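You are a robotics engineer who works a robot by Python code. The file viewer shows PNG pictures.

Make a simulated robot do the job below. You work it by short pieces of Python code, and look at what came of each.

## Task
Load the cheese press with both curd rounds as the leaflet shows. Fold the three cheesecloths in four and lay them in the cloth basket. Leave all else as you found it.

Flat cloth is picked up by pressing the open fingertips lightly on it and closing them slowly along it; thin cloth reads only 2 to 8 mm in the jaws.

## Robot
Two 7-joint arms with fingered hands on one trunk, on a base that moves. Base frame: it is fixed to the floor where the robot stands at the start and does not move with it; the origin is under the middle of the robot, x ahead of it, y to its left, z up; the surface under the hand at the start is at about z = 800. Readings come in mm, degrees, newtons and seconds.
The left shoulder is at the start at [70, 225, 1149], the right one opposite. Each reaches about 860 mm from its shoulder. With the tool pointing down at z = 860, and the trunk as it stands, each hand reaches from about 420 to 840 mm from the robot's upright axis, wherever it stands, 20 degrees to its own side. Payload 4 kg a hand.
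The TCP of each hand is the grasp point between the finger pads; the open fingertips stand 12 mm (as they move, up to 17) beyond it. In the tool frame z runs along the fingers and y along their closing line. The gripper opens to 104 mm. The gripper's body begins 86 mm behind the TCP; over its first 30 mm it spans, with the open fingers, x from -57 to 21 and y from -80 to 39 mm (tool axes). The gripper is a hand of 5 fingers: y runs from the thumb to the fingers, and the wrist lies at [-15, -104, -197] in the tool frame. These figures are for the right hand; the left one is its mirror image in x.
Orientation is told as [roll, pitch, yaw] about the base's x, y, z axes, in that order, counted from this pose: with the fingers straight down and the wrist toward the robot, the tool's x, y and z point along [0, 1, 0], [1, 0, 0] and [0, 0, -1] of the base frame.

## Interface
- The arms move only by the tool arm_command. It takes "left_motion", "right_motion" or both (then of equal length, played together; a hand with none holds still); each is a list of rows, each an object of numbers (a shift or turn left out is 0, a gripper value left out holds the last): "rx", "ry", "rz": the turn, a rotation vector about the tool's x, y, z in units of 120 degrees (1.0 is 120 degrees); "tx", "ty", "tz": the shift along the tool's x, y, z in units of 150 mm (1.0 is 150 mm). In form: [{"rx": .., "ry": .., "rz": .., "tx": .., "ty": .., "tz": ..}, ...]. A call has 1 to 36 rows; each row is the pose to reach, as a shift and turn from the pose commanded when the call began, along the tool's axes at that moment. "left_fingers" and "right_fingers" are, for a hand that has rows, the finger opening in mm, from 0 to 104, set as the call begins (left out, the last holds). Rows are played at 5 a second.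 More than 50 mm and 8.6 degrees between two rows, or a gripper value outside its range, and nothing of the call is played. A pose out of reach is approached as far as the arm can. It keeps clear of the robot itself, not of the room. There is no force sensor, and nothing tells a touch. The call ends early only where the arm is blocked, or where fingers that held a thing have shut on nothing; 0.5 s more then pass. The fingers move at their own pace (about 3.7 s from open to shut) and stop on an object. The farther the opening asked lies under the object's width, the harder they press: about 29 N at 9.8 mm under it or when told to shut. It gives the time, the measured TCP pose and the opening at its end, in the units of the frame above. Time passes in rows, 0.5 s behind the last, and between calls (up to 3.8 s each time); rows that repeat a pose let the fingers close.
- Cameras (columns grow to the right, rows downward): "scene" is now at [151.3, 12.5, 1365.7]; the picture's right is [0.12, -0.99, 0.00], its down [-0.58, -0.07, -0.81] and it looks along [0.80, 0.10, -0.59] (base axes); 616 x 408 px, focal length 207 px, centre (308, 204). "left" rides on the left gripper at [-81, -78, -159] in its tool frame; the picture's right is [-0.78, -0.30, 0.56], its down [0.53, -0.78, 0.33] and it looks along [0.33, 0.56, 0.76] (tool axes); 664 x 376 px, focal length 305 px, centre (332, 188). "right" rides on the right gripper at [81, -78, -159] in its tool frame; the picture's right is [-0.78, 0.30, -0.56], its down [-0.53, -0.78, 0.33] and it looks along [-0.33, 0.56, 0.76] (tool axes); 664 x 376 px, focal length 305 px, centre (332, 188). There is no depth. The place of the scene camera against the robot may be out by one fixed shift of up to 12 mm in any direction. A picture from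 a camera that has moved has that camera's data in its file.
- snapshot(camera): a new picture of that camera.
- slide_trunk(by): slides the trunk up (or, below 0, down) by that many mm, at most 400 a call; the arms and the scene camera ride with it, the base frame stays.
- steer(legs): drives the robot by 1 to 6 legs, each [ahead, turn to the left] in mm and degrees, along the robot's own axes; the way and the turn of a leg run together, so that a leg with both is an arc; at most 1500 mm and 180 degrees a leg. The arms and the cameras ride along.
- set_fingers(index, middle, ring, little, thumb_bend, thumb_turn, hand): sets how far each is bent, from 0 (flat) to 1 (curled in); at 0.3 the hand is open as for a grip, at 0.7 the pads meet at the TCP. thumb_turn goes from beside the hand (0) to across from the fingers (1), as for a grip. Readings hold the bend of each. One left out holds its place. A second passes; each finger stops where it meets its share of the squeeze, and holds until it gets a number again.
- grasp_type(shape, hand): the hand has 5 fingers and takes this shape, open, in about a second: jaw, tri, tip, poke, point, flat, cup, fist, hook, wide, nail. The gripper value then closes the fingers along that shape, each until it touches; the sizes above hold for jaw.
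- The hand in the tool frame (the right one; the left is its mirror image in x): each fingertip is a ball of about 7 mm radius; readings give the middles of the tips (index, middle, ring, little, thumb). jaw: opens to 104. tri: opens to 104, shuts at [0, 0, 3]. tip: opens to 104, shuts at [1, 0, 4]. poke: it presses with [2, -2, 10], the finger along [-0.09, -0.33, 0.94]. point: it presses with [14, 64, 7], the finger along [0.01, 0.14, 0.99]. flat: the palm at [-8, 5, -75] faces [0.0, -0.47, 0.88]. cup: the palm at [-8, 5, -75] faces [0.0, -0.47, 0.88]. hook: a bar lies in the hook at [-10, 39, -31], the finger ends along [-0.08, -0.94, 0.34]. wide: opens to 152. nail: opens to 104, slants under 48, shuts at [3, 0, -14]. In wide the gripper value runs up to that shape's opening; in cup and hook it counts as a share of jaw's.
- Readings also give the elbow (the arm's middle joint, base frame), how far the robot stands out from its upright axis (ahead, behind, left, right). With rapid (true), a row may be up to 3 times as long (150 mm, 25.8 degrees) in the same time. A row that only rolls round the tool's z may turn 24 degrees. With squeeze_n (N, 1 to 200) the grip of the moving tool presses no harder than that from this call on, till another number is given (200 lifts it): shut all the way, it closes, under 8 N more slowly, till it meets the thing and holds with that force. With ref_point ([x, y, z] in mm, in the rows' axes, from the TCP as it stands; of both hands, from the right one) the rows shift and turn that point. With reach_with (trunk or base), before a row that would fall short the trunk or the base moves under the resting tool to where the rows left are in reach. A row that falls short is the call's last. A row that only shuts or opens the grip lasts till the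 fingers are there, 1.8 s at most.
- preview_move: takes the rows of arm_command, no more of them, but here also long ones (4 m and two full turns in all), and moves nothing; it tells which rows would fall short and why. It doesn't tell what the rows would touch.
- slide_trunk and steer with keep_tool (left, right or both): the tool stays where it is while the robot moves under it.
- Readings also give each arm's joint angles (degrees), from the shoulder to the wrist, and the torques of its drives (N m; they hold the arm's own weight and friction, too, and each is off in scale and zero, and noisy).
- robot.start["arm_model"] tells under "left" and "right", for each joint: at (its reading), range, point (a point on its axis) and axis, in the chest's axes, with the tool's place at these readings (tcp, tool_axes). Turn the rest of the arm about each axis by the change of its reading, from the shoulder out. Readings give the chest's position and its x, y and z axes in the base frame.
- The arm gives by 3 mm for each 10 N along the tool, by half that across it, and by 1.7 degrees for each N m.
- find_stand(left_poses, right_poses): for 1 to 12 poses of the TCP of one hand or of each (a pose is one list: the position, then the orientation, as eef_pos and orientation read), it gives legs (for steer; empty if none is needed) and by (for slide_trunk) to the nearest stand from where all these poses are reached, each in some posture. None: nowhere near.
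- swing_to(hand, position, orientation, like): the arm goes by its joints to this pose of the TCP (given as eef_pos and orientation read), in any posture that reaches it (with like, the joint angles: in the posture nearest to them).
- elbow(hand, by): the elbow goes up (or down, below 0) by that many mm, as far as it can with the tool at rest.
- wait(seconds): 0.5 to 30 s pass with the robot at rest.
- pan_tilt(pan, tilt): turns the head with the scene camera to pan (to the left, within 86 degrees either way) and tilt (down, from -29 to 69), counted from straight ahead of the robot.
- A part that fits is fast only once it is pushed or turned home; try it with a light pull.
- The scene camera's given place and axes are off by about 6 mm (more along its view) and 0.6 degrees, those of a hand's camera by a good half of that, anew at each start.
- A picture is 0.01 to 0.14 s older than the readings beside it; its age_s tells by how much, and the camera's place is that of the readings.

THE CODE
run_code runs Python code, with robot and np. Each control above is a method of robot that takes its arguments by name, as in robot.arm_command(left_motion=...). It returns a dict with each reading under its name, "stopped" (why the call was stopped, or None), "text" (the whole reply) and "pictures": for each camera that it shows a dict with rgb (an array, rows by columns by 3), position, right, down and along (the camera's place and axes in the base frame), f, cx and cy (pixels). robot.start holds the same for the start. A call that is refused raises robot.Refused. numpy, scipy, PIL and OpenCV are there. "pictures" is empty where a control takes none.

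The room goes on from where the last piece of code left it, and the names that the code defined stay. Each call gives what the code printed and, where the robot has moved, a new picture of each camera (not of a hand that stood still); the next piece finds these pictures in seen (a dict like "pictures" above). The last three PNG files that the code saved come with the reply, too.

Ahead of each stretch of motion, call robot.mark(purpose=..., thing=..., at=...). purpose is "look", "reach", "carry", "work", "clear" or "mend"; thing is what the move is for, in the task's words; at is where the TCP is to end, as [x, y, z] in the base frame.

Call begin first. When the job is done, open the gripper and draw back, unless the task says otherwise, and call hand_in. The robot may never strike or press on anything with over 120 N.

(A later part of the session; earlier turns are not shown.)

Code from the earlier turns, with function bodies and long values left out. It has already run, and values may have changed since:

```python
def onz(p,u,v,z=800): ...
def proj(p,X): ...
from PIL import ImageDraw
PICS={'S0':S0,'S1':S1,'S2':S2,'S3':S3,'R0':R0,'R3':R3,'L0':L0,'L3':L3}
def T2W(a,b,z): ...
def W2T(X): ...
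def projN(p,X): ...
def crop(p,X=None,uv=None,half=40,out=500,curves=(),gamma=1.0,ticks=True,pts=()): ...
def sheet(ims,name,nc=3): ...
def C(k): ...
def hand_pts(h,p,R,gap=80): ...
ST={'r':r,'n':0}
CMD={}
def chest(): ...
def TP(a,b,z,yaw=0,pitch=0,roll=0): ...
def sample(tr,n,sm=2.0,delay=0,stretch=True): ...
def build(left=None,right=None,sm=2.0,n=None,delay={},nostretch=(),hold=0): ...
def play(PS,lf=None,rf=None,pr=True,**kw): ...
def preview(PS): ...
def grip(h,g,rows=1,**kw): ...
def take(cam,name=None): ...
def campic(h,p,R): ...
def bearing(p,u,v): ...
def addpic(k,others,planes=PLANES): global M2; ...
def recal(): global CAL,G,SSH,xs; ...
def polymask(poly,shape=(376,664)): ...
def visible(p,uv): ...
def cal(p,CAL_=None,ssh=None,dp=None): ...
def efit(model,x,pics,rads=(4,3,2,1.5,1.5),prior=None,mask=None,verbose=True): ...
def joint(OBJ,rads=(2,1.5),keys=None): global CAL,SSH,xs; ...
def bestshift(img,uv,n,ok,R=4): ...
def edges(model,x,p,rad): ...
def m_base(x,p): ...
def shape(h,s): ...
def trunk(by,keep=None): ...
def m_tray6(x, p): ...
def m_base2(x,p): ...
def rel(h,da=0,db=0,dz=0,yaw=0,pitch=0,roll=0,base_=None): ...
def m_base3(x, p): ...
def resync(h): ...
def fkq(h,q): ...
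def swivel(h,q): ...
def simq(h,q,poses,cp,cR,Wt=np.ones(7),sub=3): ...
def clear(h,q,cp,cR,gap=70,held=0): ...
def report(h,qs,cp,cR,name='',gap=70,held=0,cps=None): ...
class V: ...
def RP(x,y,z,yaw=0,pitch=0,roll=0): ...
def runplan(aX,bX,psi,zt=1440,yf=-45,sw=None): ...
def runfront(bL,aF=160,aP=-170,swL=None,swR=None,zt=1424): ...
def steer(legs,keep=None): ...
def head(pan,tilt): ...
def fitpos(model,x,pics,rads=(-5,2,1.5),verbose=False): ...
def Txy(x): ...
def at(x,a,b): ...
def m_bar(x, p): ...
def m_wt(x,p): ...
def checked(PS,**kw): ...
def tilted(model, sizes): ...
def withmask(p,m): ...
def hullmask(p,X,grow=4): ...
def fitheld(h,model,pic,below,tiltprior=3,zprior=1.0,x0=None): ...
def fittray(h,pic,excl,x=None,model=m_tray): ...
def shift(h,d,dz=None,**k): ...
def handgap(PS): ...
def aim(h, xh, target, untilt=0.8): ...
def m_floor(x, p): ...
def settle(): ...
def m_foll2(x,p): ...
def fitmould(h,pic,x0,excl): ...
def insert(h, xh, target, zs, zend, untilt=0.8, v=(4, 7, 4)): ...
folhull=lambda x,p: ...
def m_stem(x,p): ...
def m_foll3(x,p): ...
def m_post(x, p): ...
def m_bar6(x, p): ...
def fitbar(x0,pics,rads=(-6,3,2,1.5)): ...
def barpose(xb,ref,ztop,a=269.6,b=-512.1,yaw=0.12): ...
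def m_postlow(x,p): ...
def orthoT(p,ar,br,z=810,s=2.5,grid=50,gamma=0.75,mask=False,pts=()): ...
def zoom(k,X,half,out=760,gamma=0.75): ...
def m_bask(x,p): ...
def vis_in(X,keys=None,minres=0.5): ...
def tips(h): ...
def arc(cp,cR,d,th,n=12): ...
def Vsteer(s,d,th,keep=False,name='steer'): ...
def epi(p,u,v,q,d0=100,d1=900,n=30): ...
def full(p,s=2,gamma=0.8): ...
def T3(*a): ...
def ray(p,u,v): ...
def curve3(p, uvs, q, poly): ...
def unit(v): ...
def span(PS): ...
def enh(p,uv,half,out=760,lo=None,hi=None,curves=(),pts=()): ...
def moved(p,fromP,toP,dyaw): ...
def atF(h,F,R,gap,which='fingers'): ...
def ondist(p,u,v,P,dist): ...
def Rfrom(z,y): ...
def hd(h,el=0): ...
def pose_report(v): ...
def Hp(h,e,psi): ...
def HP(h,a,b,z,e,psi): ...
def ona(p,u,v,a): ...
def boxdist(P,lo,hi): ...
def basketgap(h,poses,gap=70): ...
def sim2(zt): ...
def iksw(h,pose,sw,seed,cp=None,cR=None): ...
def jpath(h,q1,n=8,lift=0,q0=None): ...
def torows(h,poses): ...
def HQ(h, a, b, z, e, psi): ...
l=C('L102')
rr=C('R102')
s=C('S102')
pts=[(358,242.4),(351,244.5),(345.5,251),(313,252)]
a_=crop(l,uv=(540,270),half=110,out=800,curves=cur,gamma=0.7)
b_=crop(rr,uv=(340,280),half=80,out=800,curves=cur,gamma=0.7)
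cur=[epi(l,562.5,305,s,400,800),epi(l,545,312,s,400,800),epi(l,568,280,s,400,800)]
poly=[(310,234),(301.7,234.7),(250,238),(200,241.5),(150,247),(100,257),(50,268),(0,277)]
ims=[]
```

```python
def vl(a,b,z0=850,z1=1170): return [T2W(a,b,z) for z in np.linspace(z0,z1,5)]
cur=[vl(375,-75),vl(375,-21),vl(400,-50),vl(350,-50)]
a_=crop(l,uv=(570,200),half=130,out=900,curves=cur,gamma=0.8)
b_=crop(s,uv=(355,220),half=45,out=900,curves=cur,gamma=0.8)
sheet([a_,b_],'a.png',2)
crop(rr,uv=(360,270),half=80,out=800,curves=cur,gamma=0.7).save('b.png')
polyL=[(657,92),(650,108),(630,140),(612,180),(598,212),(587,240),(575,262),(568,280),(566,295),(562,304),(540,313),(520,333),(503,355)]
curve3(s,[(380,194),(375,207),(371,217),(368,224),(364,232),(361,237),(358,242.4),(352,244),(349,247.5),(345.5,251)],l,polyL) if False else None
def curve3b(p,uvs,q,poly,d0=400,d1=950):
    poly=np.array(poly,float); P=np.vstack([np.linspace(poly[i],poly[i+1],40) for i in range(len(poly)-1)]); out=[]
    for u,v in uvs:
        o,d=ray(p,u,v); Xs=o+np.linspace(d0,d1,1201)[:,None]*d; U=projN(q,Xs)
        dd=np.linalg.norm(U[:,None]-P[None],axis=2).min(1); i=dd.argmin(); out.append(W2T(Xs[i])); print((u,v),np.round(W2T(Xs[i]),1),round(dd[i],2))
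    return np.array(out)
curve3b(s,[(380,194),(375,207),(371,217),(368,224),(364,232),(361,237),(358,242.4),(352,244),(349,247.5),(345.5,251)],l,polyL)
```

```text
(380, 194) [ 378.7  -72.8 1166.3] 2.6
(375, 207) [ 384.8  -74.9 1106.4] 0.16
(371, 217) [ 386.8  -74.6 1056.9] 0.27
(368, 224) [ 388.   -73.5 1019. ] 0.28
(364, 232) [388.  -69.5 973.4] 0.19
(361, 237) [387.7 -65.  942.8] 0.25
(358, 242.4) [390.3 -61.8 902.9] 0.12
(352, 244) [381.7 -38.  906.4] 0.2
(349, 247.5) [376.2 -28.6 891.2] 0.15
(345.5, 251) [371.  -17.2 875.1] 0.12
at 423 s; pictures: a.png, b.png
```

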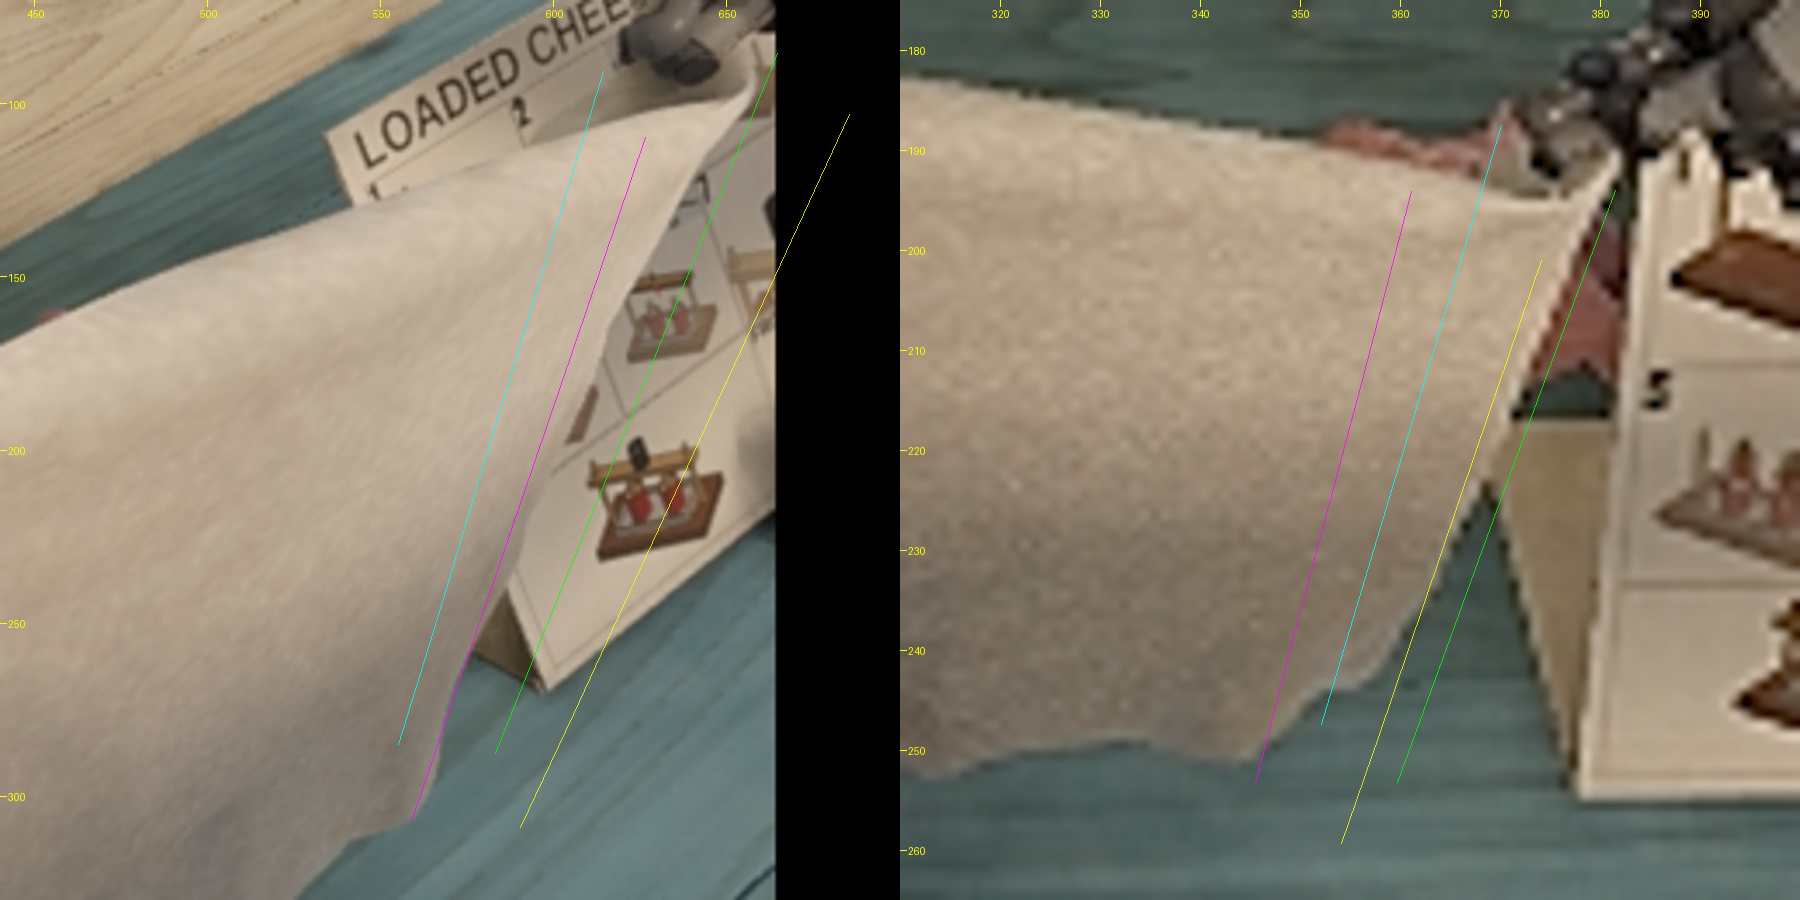

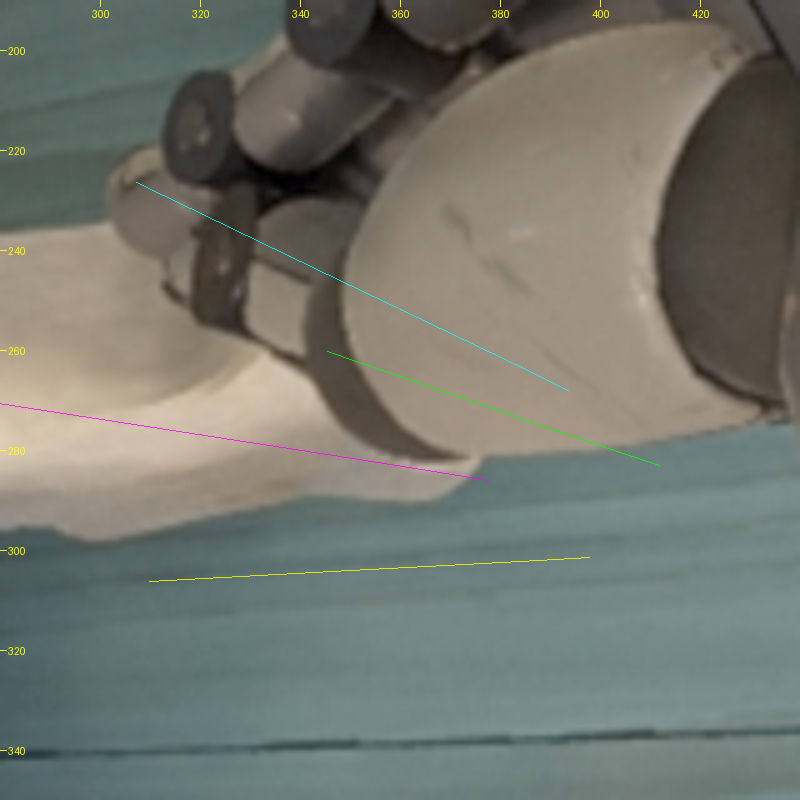

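```python
Lw=[TP(360,255,1138,yaw=-20,pitch=-20,roll=-22)+(24,6),TP(185,255,972,yaw=-25,pitch=0,roll=-20)+(24,6)]
Rw=[HQ('right',360,-65,1112,38,30)+(24,6),HQ('right',185,-65,945,50,40)+(24,6)]
PS=build(left=Lw,right=Rw)
print(len(PS['left']),span(PS),handgap(PS),basketgap('left',PS['left'],0))
cp,cR=chest()
for h,v in PS.items():
    qs=simq(h,ST['r'][h+'_joint angles'],v,cp,cR,sub=2); report(h,qs,cp,cR,h)
    print(np.round(qs[::3]).astype(int))
print(robot.preview_move(**{h+'_motion':torows(h,v[:36]) for h,v in PS.items()})['text'][:200])
```

```text
15 [321. 321. 321. 321. 321. 321. 321. 321. 321. 321. 321. 321. 321. 321.
 321.] 263.6446399430982 100.9
left         arm leaf 616 post 702 | hand leaf 423 post 567 wall 507 | marg 11 J4 | L 295-342 | sw 70..82 end 82 [ 15  64 -59 132  28 -41  53]
[[ 46  59 -47 123  53 -45  49]
 [ 38  62 -49 125  48 -39  47]
 [ 31  64 -52 129  43 -39  49]
 [ 24  65 -54 132  37 -39  52]
 [ 17  65 -58 132  30 -40  53]]
right        arm leaf 306 post 233 | hand leaf 150 post 181 wall 513 | marg 12 J4 | L 299-386 | sw 86..100 end 100 [ 34  71 -87 132  12 -48 136]
[[ 68  69 -75 113  81 -40  85]
 [ 63  70 -78 117  68 -39  95]
 [ 55  73 -81 124  51 -39 109]
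 [ 46  73 -83 129  33 -42 122]
 [ 37  72 -86 132  17 -46 133]]
every row is in reach
left fingertips at the last pose, as now bent (base frame): [[127.0, 278.0, 971.0], [129.0, 296.0, 966.0], [130.0, 335.0, 1026.0], [131.0, 349.0, 1026.0], [121.0, 288.0, 970.0]]
at 423 s; pictures: scene
```

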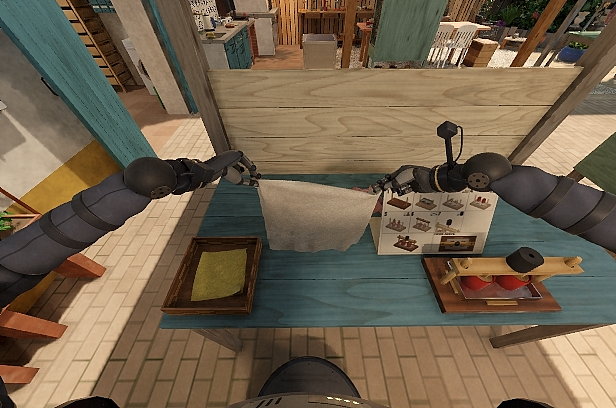

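```python
robot.mark(purpose='work',thing='white cheesecloth: lay its lower half on the table for the first fold',at=[float(x) for x in T2W(185,255,972)])
r_=play(PS)
```

```text
t 426.5 chest [-171.5, 89.3, 1370.7] hd 12.14
left T [184.8 255.1 972. ] oriT [-20.2   0.  -25.1] err [-0.2  0.1  0. ] gap 0.0 q [ 15  64 -59 132  28 -40  53] elbT [ -21  639 1221]
right T [184.9 -65.5 944. ] oriT [ 32.8  24.4 -32.5] err [-0.1 -0.5 -1. ] gap 0.0 q [ 32  71 -86 131  12 -48 135] elbT [ -15 -408 1266]
at 427 s; pictures: scene, right, left
```

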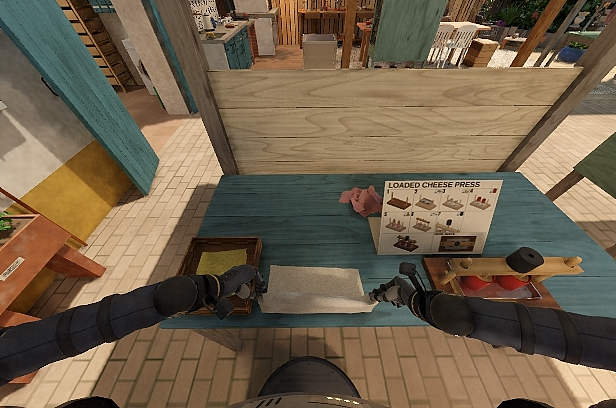

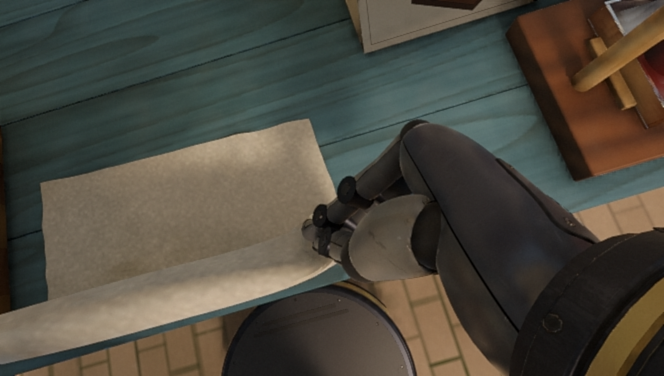

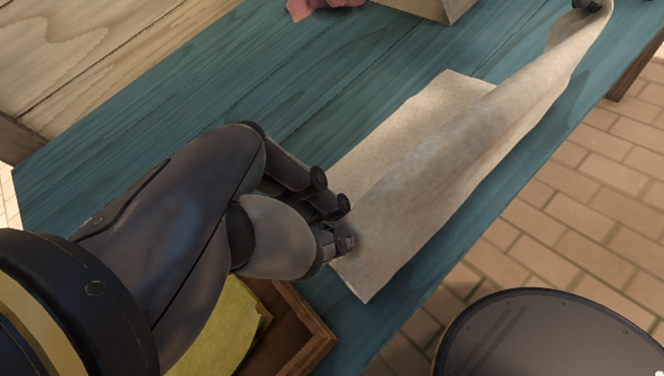

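```python
s=take('scene','S103'); l=take('left','L103'); rr=take('right','R103')
im=full(s,6,0.9).crop((220*6,220*6,420*6,340*6)); im.save('s.png'); full(l,2).save('l.png'); full(rr,2).save('r.png')
```

```text
at 427 s; pictures: s.png, l.png, r.png
```

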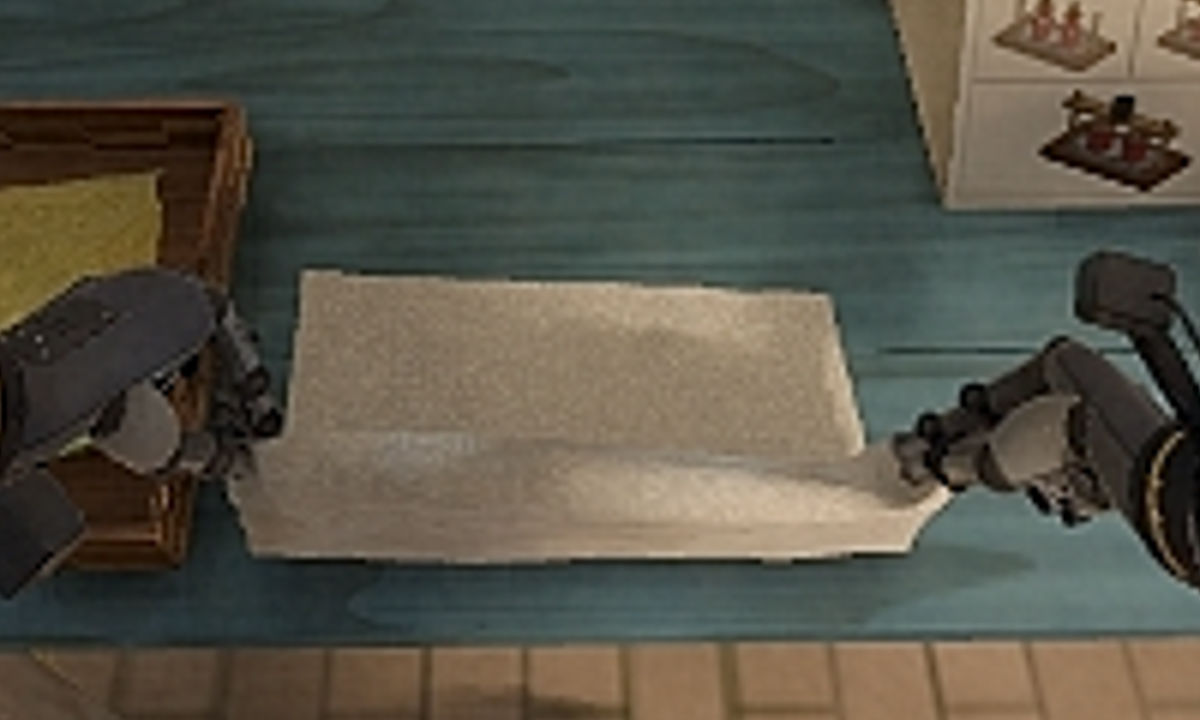

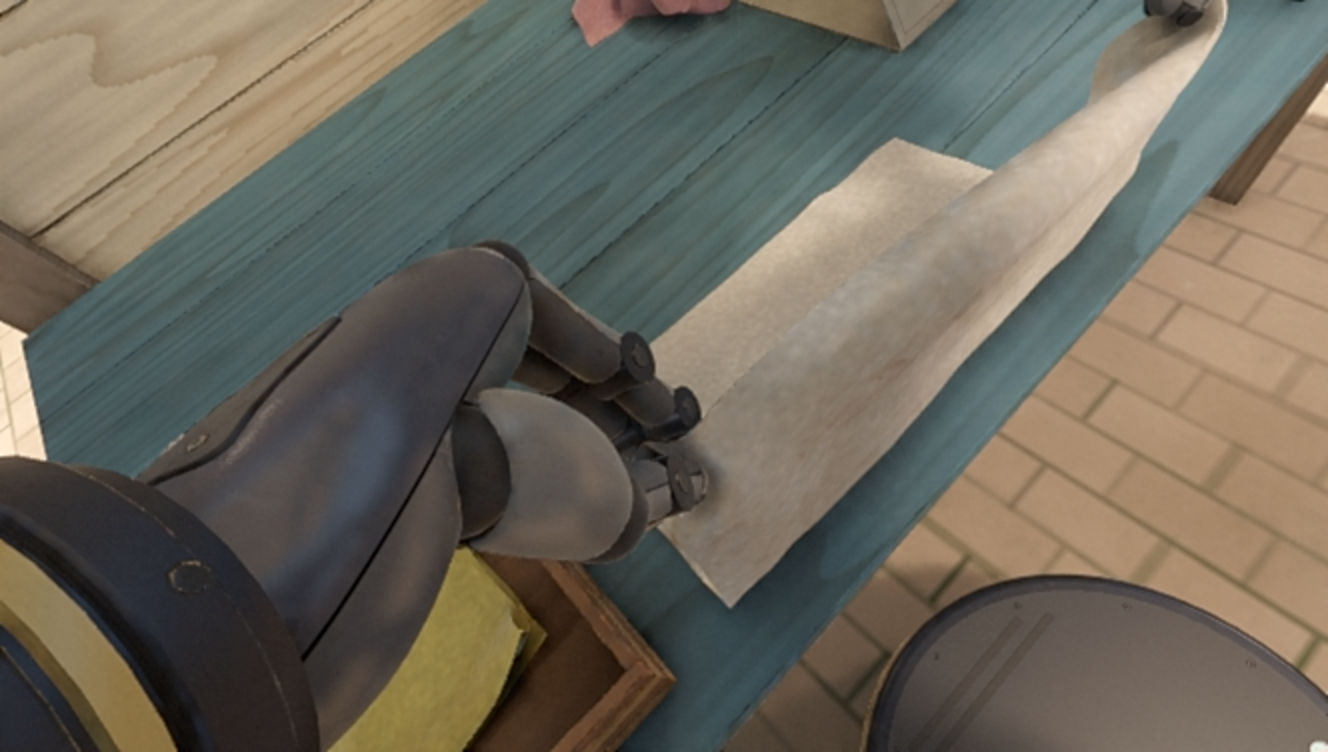

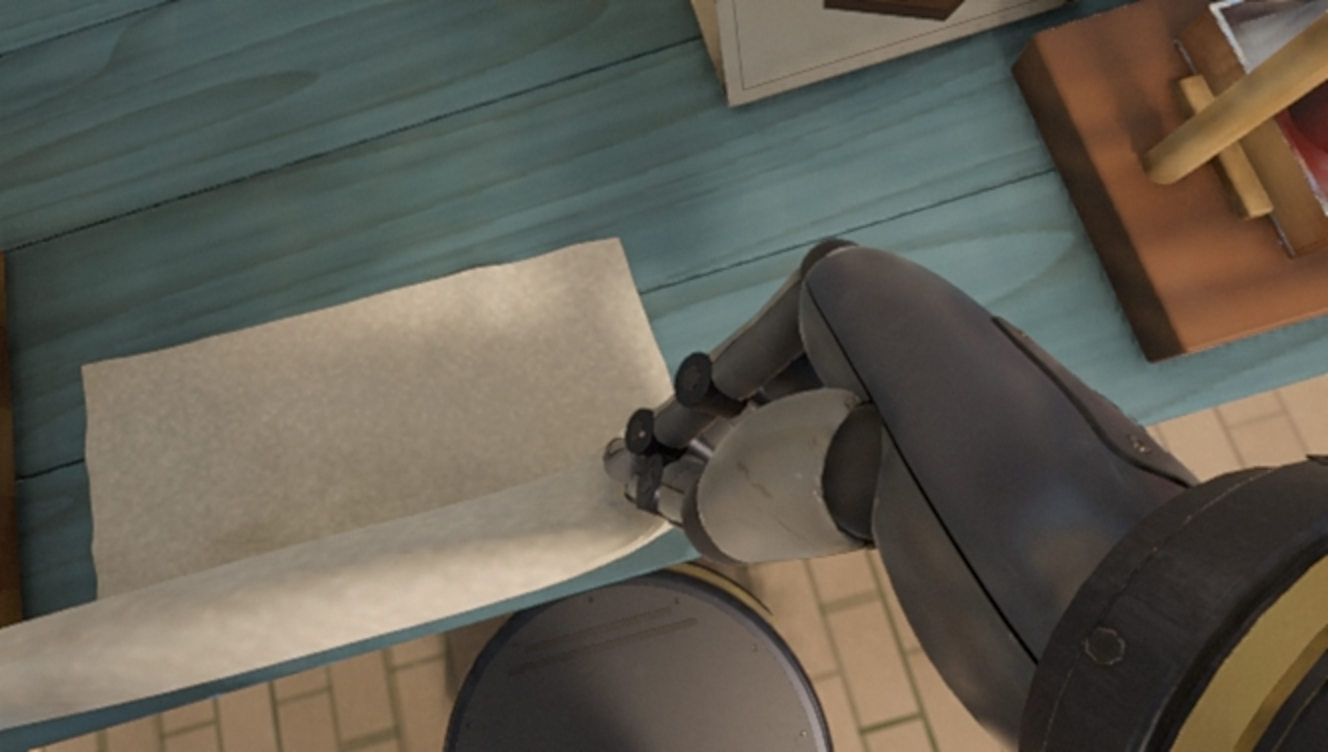

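```python
print('hemL',W2T(onz(rr,41.5,183.5,803)).round(),W2T(onz(s,220+303/6,220+270/6,803)).round())
print('hemR',W2T(onz(rr,309,119,803)).round(),W2T(onz(l,447.5,69,803)).round(),W2T(onz(s,220+830/6,220+295/6,803)).round())
print('sideL',W2T(onz(rr,49,299,803)).round(),'sideR',W2T(onz(rr,336,195,803)).round())
full(l,8,0.75).crop((510*8,0,640*8,110*8)).save('l.png')
full(rr,6,0.75).crop((230*6,180*6,400*6,320*6)).save('r.png')
cur=[epi(l,555,21,s,350,600),epi(l,547,40,s,350,600),epi(l,544,52,s,350,600)]
a_=crop(s,uv=(365,298),half=20,out=700,curves=cur,gamma=0.8); b_=crop(rr,uv=(300,240),half=60,out=700,curves=cur,gamma=0.8)
sheet([a_,b_],'a.png',2)
```

```text
hemL [352. 267. 803.] [353. 269. 803.]
hemR [332. -70. 803.] [333. -69. 803.] [333. -71. 803.]
sideL [213. 269. 803.] sideR [235. -76. 803.]
at 427 s; pictures: l.png, r.png, a.png
```

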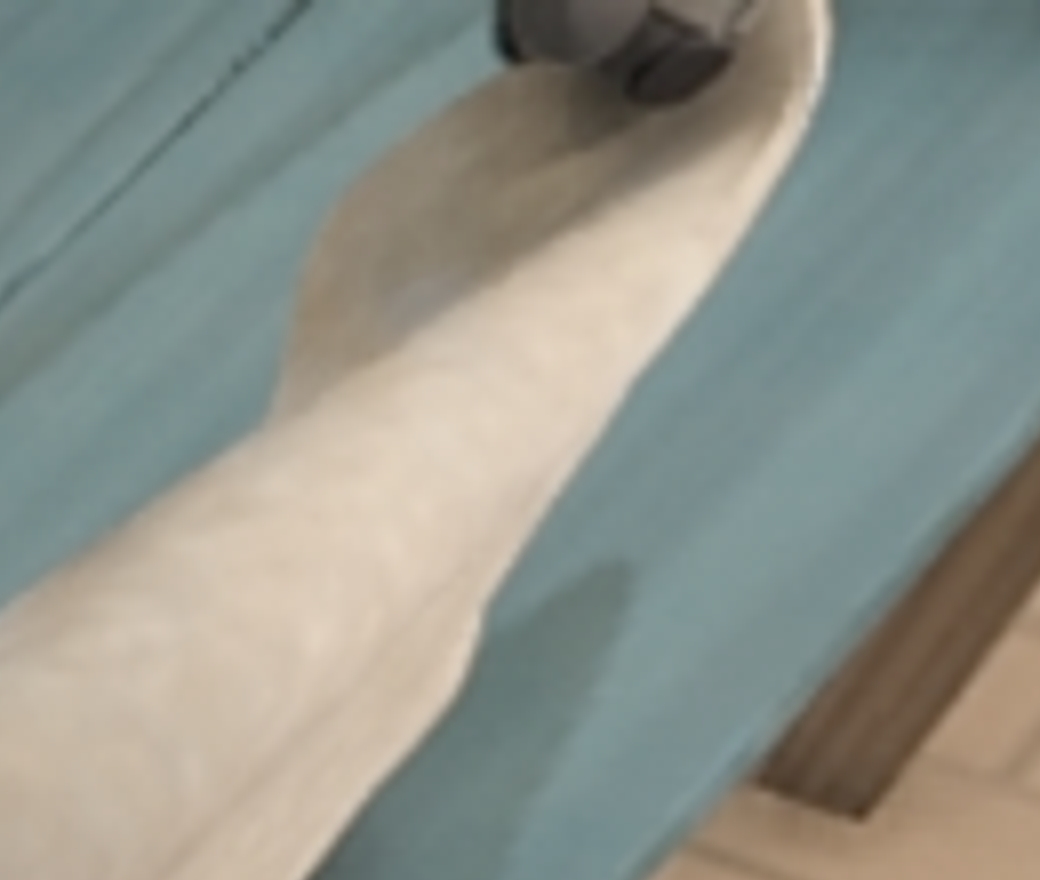

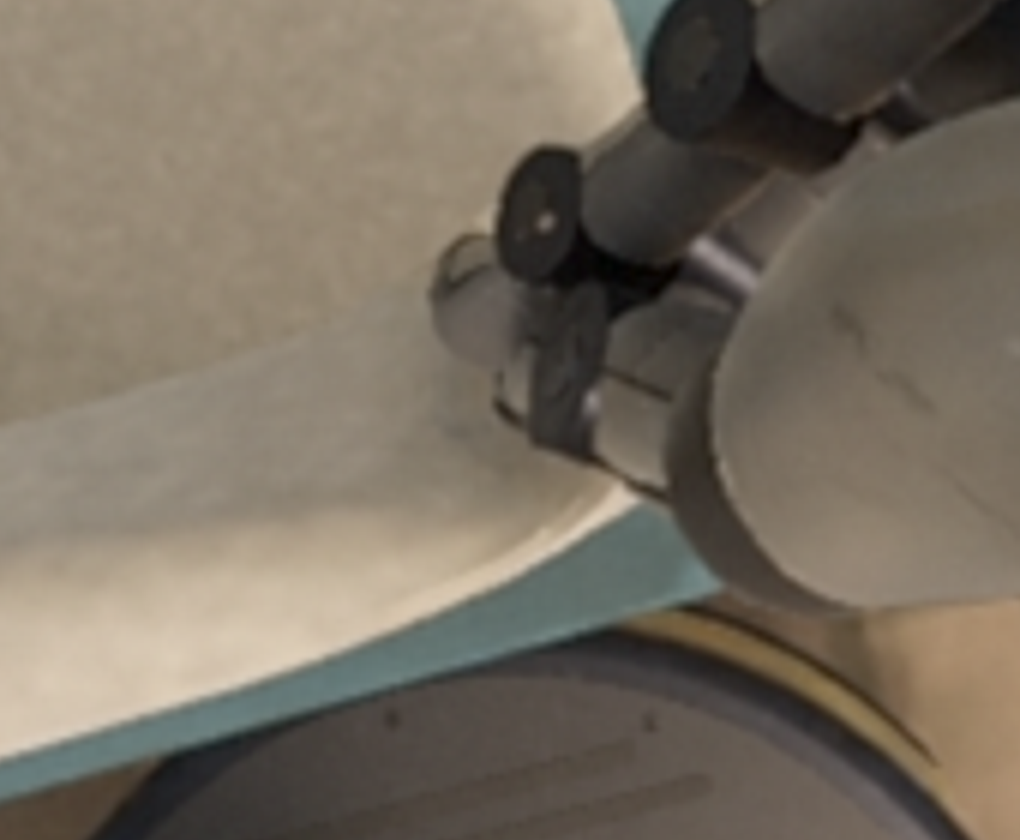

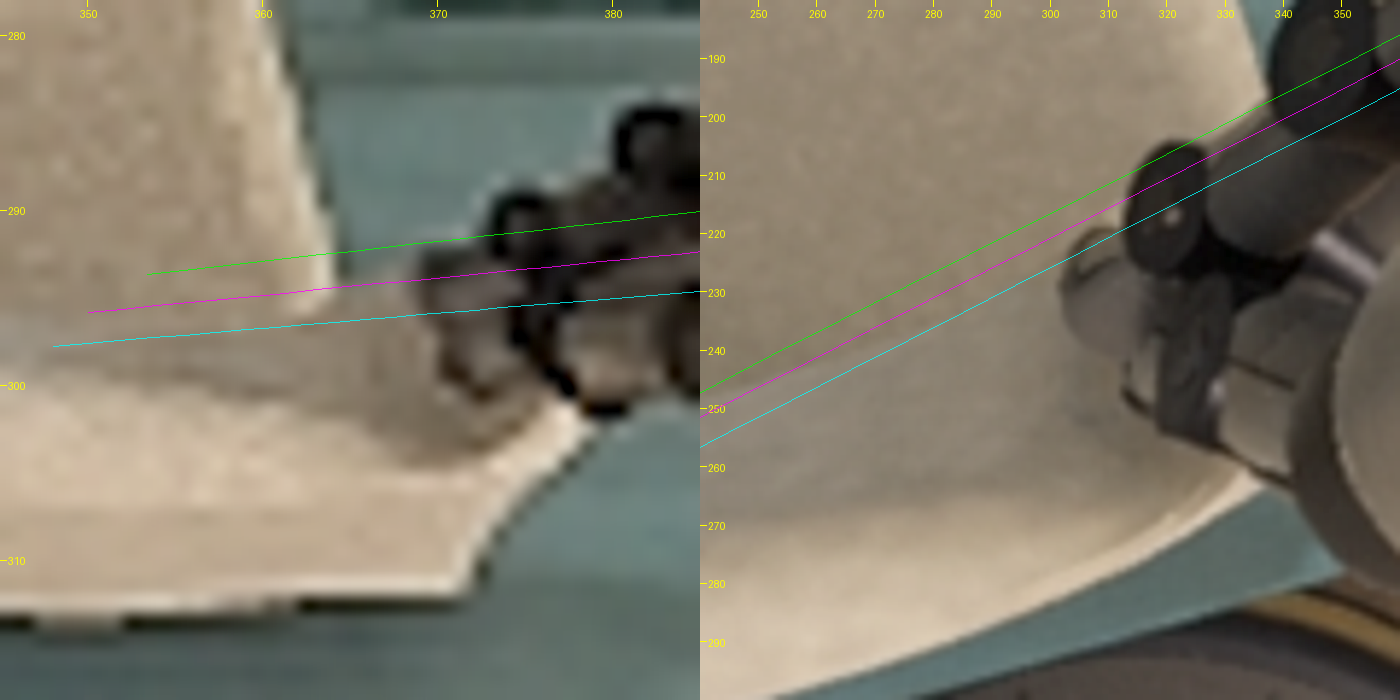

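```python
def onb(p,u,v,b):
    o,d=ray(p,u,v); o=W2T(o); d=W2T(d); return o+d*(b-o[1])/d[1]
for b in (-70,-55,-40):
    print(b,[tuple(np.round(onb(l,u,v,b)).astype(int)[[0,2]]) for u,v in [(573,8.5),(563,14),(555,21),(548,35),(545,50),(613,5),(609,20),(589,48),(571,75),(568,86)]])
print(W2T(l['position']).round(),W2T(rr['position']).round())
polyR=[(312,218),(305,222),(290,232),(270,240),(250,246),(230,251)]
print(np.array(ST['r']['right_fingertips']))
for t in np.array(ST['r']['right_fingertips']): print(W2T(CMD['right'][0]+CMD['right'][1]@t).round())
print('R axes',[W2T(CMD['right'][1][:,i]).round(2) for i in range(3)])
print('L axes',[W2T(CMD['left'][1][:,i]).round(2) for i in range(3)])
```

```text
-70 [(np.int64(199), np.int64(930)), (np.int64(206), np.int64(923)), (np.int64(211), np.int64(914)), (np.int64(212), np.int64(898)), (np.int64(210), np.int64(880)), (np.int64(170), np.int64(941)), (np.int64(167), np.int64(927)), (np.int64(171), np.int64(896)), (np.int64(175), np.int64(860)), (np.int64(172), np.int64(845))]
-55 [(np.int64(195), np.int64(940)), (np.int64(202), np.int64(933)), (np.int64(206), np.int64(925)), (np.int64(208), np.int64(909)), (np.int64(205), np.int64(892)), (np.int64(167), np.int64(950)), (np.int64(164), np.int64(937)), (np.int64(168), np.int64(907)), (np.int64(171), np.int64(873)), (np.int64(169), np.int64(859))]
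-40 [(np.int64(191), np.int64(949)), (np.int64(197), np.int64(943)), (np.int64(201), np.int64(935)), (np.int64(203), np.int64(920)), (np.int64(200), np.int64(904)), (np.int64(164), np.int64(959)), (np.int64(161), np.int64(947)), (np.int64(165), np.int64(918)), (np.int64(168), np.int64(886)), (np.int64(166), np.int64(872))]
[ 103.  274. 1150.] [ 173.  -81. 1139.]
[[  9.8  -1.2   3.2]
 [-11.2   1.2   5. ]
 [-25.1  -5.  -65.4]
 [-37.5  -6.  -69.9]
 [ -0.1  -2.6   1.7]]
[190. -57. 948.]
[179. -69. 935.]
[ 165. -119.  985.]
[ 156. -129.  983.]
[183. -63. 945.]
R axes [array([0.64, 0.59, 0.49]), array([ 0.77, -0.49, -0.41]), array([ 0.  ,  0.64, -0.77])]
L axes [array([ 0.4 ,  0.85, -0.34]), array([ 0.91, -0.42,  0.  ]), array([-0.14, -0.31, -0.94])]
at 427 s; pictures: none, as the robot has not moved
```

```python
def lowest(h,pose,gap=0):
    X,rad=hand_pts(h,pose[0],pose[1],gap); return np.round(np.sort(X[:,2]-rad)[:6],1)
v_=(20,6)
Lw=[TP(280,255,918,yaw=-16,pitch=9,roll=-9)+v_,TP(331,253,848,yaw=-11,pitch=16,roll=0)+v_]
Rw=[HQ('right',240,-65,906,52,18)+v_,HQ('right',290,-65,850,54,2)+v_]
PS=build(left=Lw,right=Rw)
print(len(PS['left']),span(PS),handgap(PS),basketgap('left',PS['left']+[TP(337,252,822,yaw=-10,pitch=18,roll=3)],0))
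cp,cR=chest()
for h,v in PS.items():
    qs=simq(h,ST['r'][h+'_joint angles'],v,cp,cR,sub=2); report(h,qs,cp,cR,h)
    print(np.round(qs[::3]).astype(int))
print(lowest('right',HQ('right',288,-65,825,54,2)),lowest('left',TP(337,252,822,yaw=-10,pitch=18,roll=3)))
print(np.array(ST['r']['left_fingertips']))
```

```text
12 [321. 321. 321. 321. 321. 322. 322. 322. 321. 321. 321. 321.] 215.1939845624069 10.0
left         arm leaf 442 post 578 | hand leaf 361 post 491 wall 549 | marg 12 J4 | L 300-479 | sw 62..81 end 62 [ 34  32 -66  90  29 -65  46]
[[ 16  63 -59 131  29 -42  53]
 [ 22  54 -60 123  31 -52  52]
 [ 28  45 -62 111  30 -61  50]
 [ 32  35 -65  96  29 -64  47]]
right        arm leaf 234 post 125 | hand leaf 71 post 128 wall 608 | marg 13 J4 | L 304-462 | sw 100..102 end 100 [ 30  56 -82  95 -14 -11 122]
[[ 33  71 -86 131  11 -47 135]
 [ 33  68 -86 122   4 -37 129]
 [ 33  64 -86 112  -3 -26 125]
 [ 31  58 -84  99 -11 -15 123]]
[800.4 814.7 818.  823.7 847.6 849.6] [808.7 813.2 813.3 845.  852.3 853.8]
[[ -9.6   5.2   4. ]
 [  8.9   2.7   2.8]
 [ 25.1  -3.7 -65.5]
 [ 36.8  -5.8 -71.3]
 [ -1.   -3.6   2.3]]
at 427 s; pictures: none, as the robot has not moved
```

```python
Rw=[HQ('right',240,-65,906,52,20)+v_,HQ('right',290,-65,850,54,5)+v_]
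PS=build(left=Lw,right=Rw)
robot.mark(purpose='work',thing='white cheesecloth: first fold, top edge onto the hem',at=[float(x) for x in T2W(337,252,822)])
r_=checked(PS)
```

```text
left(12)     arm leaf 442 post 578 | hand leaf 361 post 491 wall 549 | marg 12 J4 | L 300-479 | sw 62..81 end 62 [ 34  32 -66  90  29 -65  46]
right(12)    arm leaf 236 post 129 | hand leaf 71 post 132 wall 608 | marg 13 J4 | L 304-458 | sw 100..102 end 100 [ 31  56 -84  96 -11 -14 122]
t 429.7 chest [-171.6, 89.2, 1371.5] hd 12.14
left T [330.9 253.2 848.4] oriT [  0.2  16.  -11. ] err [-0.1  0.2  0.4] gap 0.0 q [ 33  32 -66  90  29 -65  46] elbT [  92  507 1135]
right T [289.6 -64.9 849.4] oriT [36.2  2.8 -4. ] err [-0.4  0.1 -0.6] gap 0.0 q [ 31  56 -83  96 -12 -13 123] elbT [  22 -365 1201]
at 430 s; pictures: scene, right, left
```

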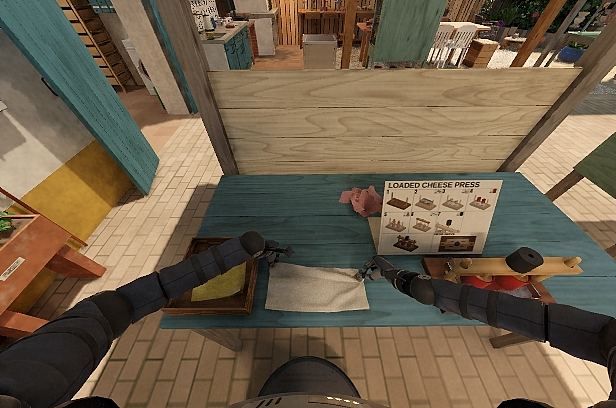

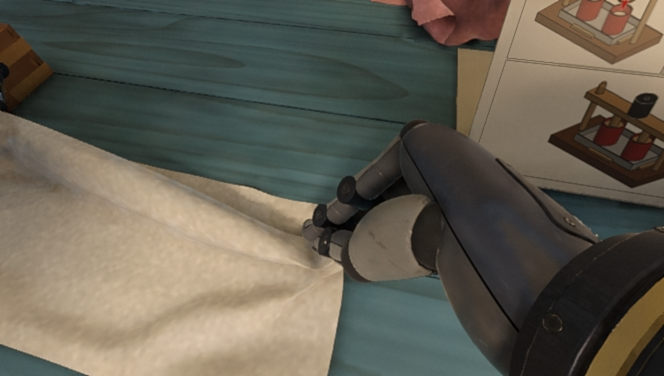

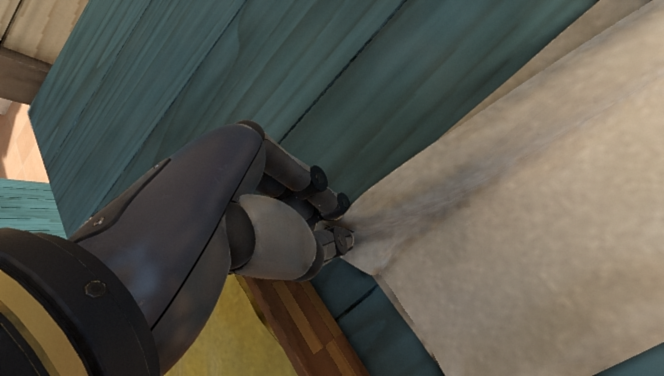

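```python
s=take('scene','S104'); l=take('left','L104'); rr=take('right','R104')
im=full(s,6,0.9).crop((220*6,220*6,420*6,340*6)); im.save('s.png'); full(l,2).save('l.png'); full(rr,2).save('r.png')
```

```text
at 430 s; pictures: s.png, l.png, r.png
```

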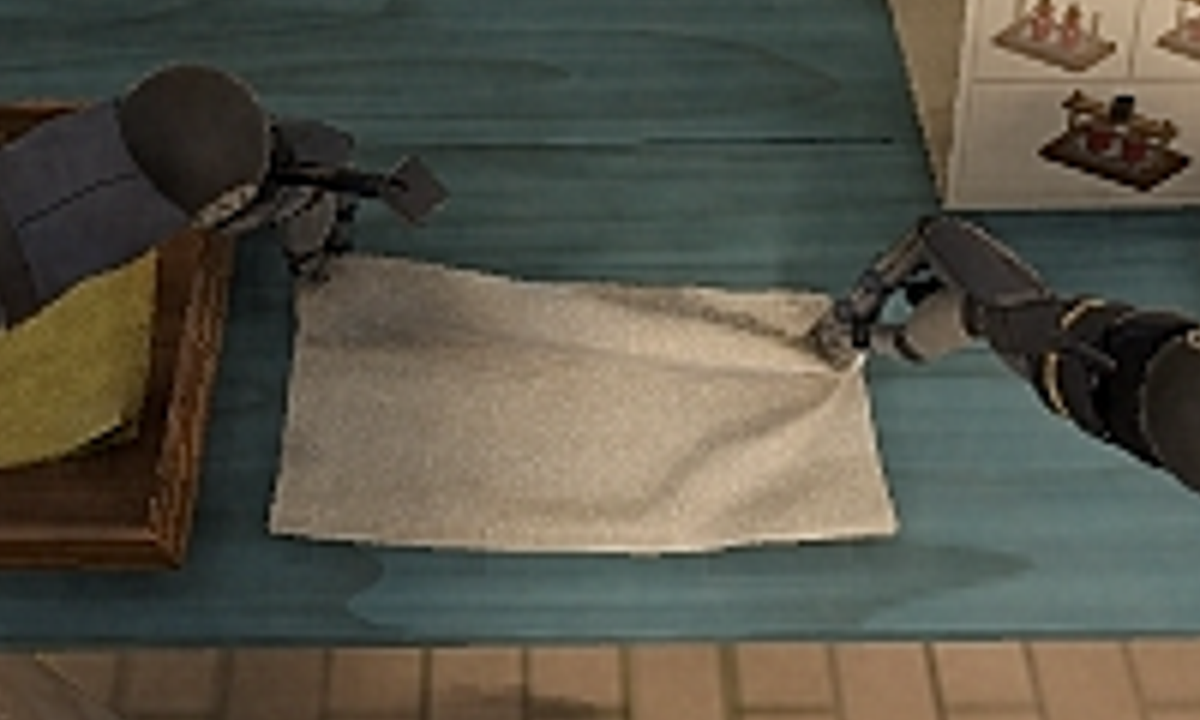

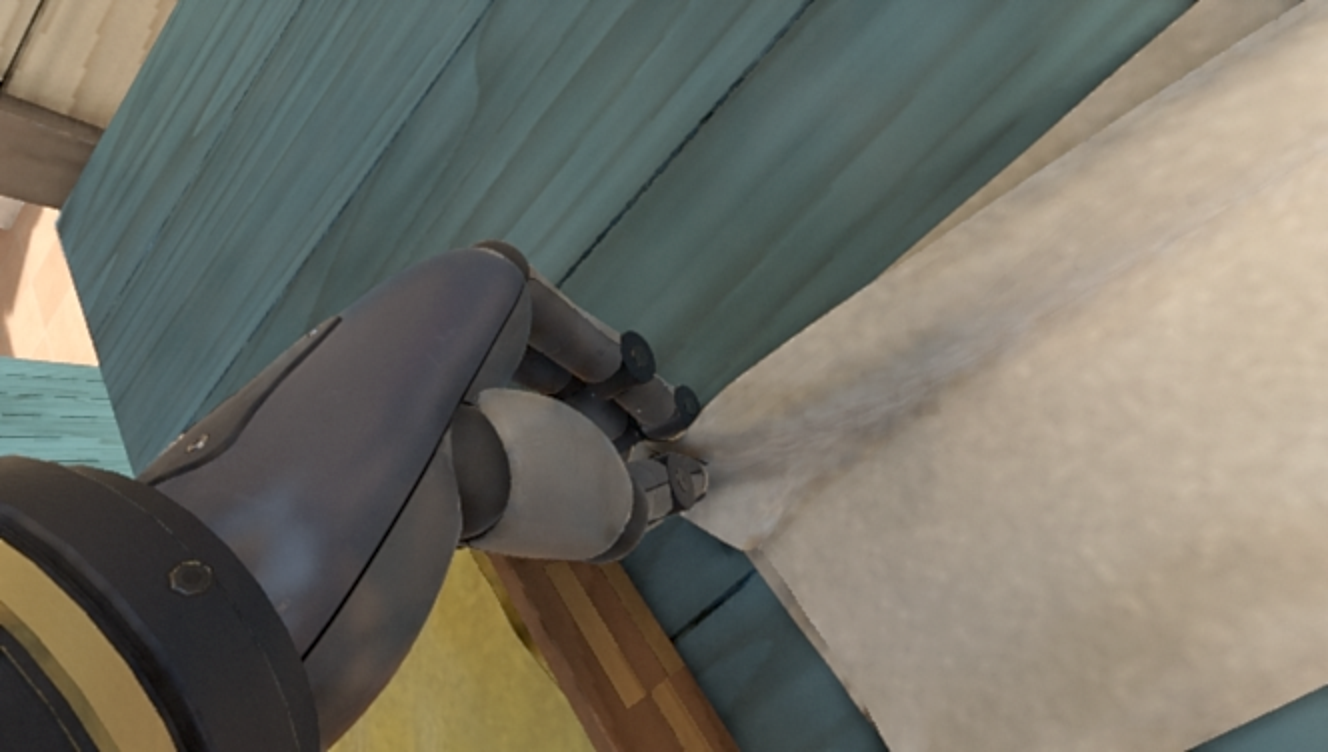

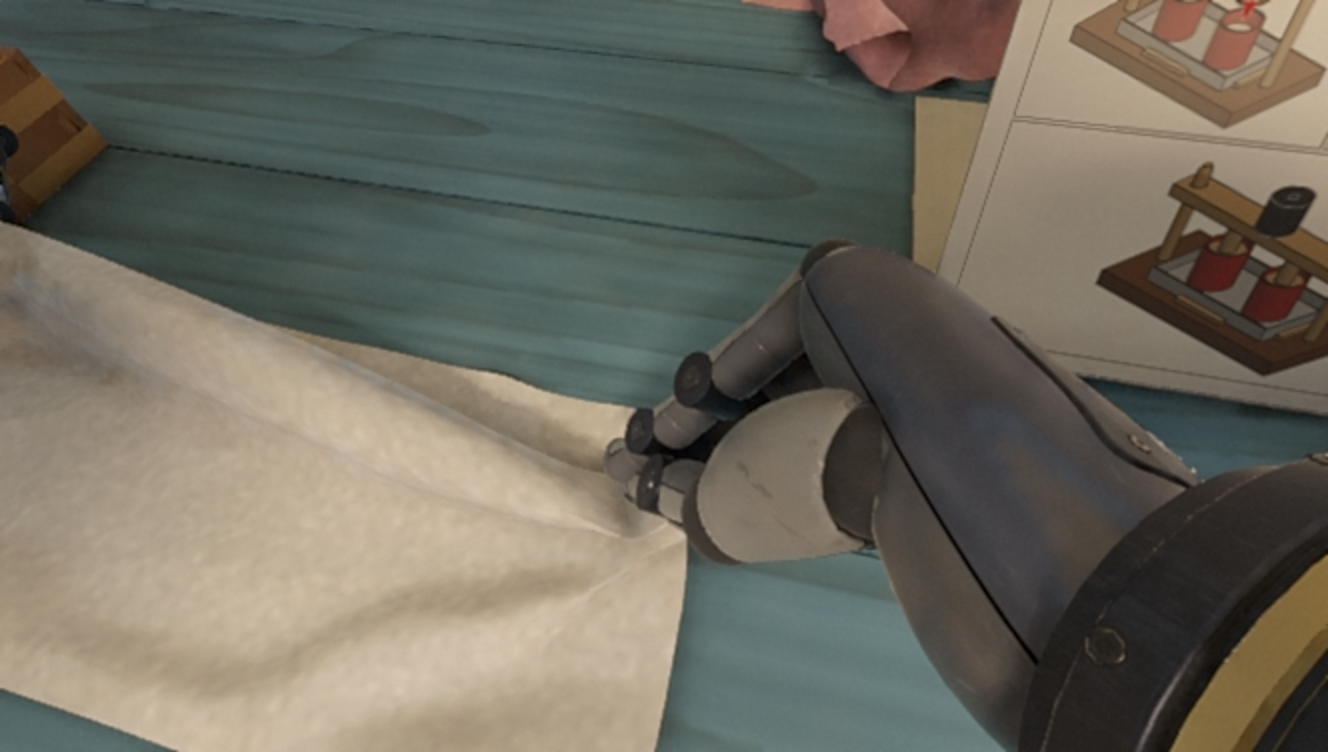

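```python
print(W2T(rr['position']).round(),W2T(l['position']).round())
cur=[[T2W(a,-55,803) for a in (270,290,310,333)],[T2W(310,b,803) for b in (-70,0,100)],[T2W(290,b,803) for b in (-70,0,100)]]
a_=crop(rr,uv=(270,230),half=80,out=900,curves=cur,gamma=0.9); b_=crop(s,uv=(345,278),half=28,out=900,curves=cur,gamma=0.9)
sheet([a_,b_],'a.png',2)
full(rr,6,1.0).crop((190*6,160*6,360*6,300*6)).save('r.png')
print('fold',[W2T(onz(s,220+u/6,220+v/6,806)).round() for u,v in [(270,532),(600,553),(895,533)]])
polyR=[(0,111),(60,133),(130,161),(200,190),(240,212),(270,227),(295,236)]
curve3b(l,[(656,0),(600,31),(550,62),(500,93),(460,123),(420,150),(380,180)],rr,polyR,150,600)
```

```text
[ 215.  -90. 1028.] [ 282.  183. 1025.]
fold [array([195., 269., 806.]), array([183.,  83., 806.]), array([192., -83., 806.])]
(656, 0) [325.2   4.5 761. ] 0.13
(600, 31) [331.3  45.1 777.6] 0.06
(550, 62) [367.1  21.7 651.8] 0.02
(500, 93) [339.  118.8 805.4] 0.03
(460, 123) [334.2 153.2 835.3] 0.14
(420, 150) [337.9 180.1 838.7] 0.15
(380, 180) [338.1 208.9 849.6] 0.13
at 430 s; pictures: a.png, r.png
```

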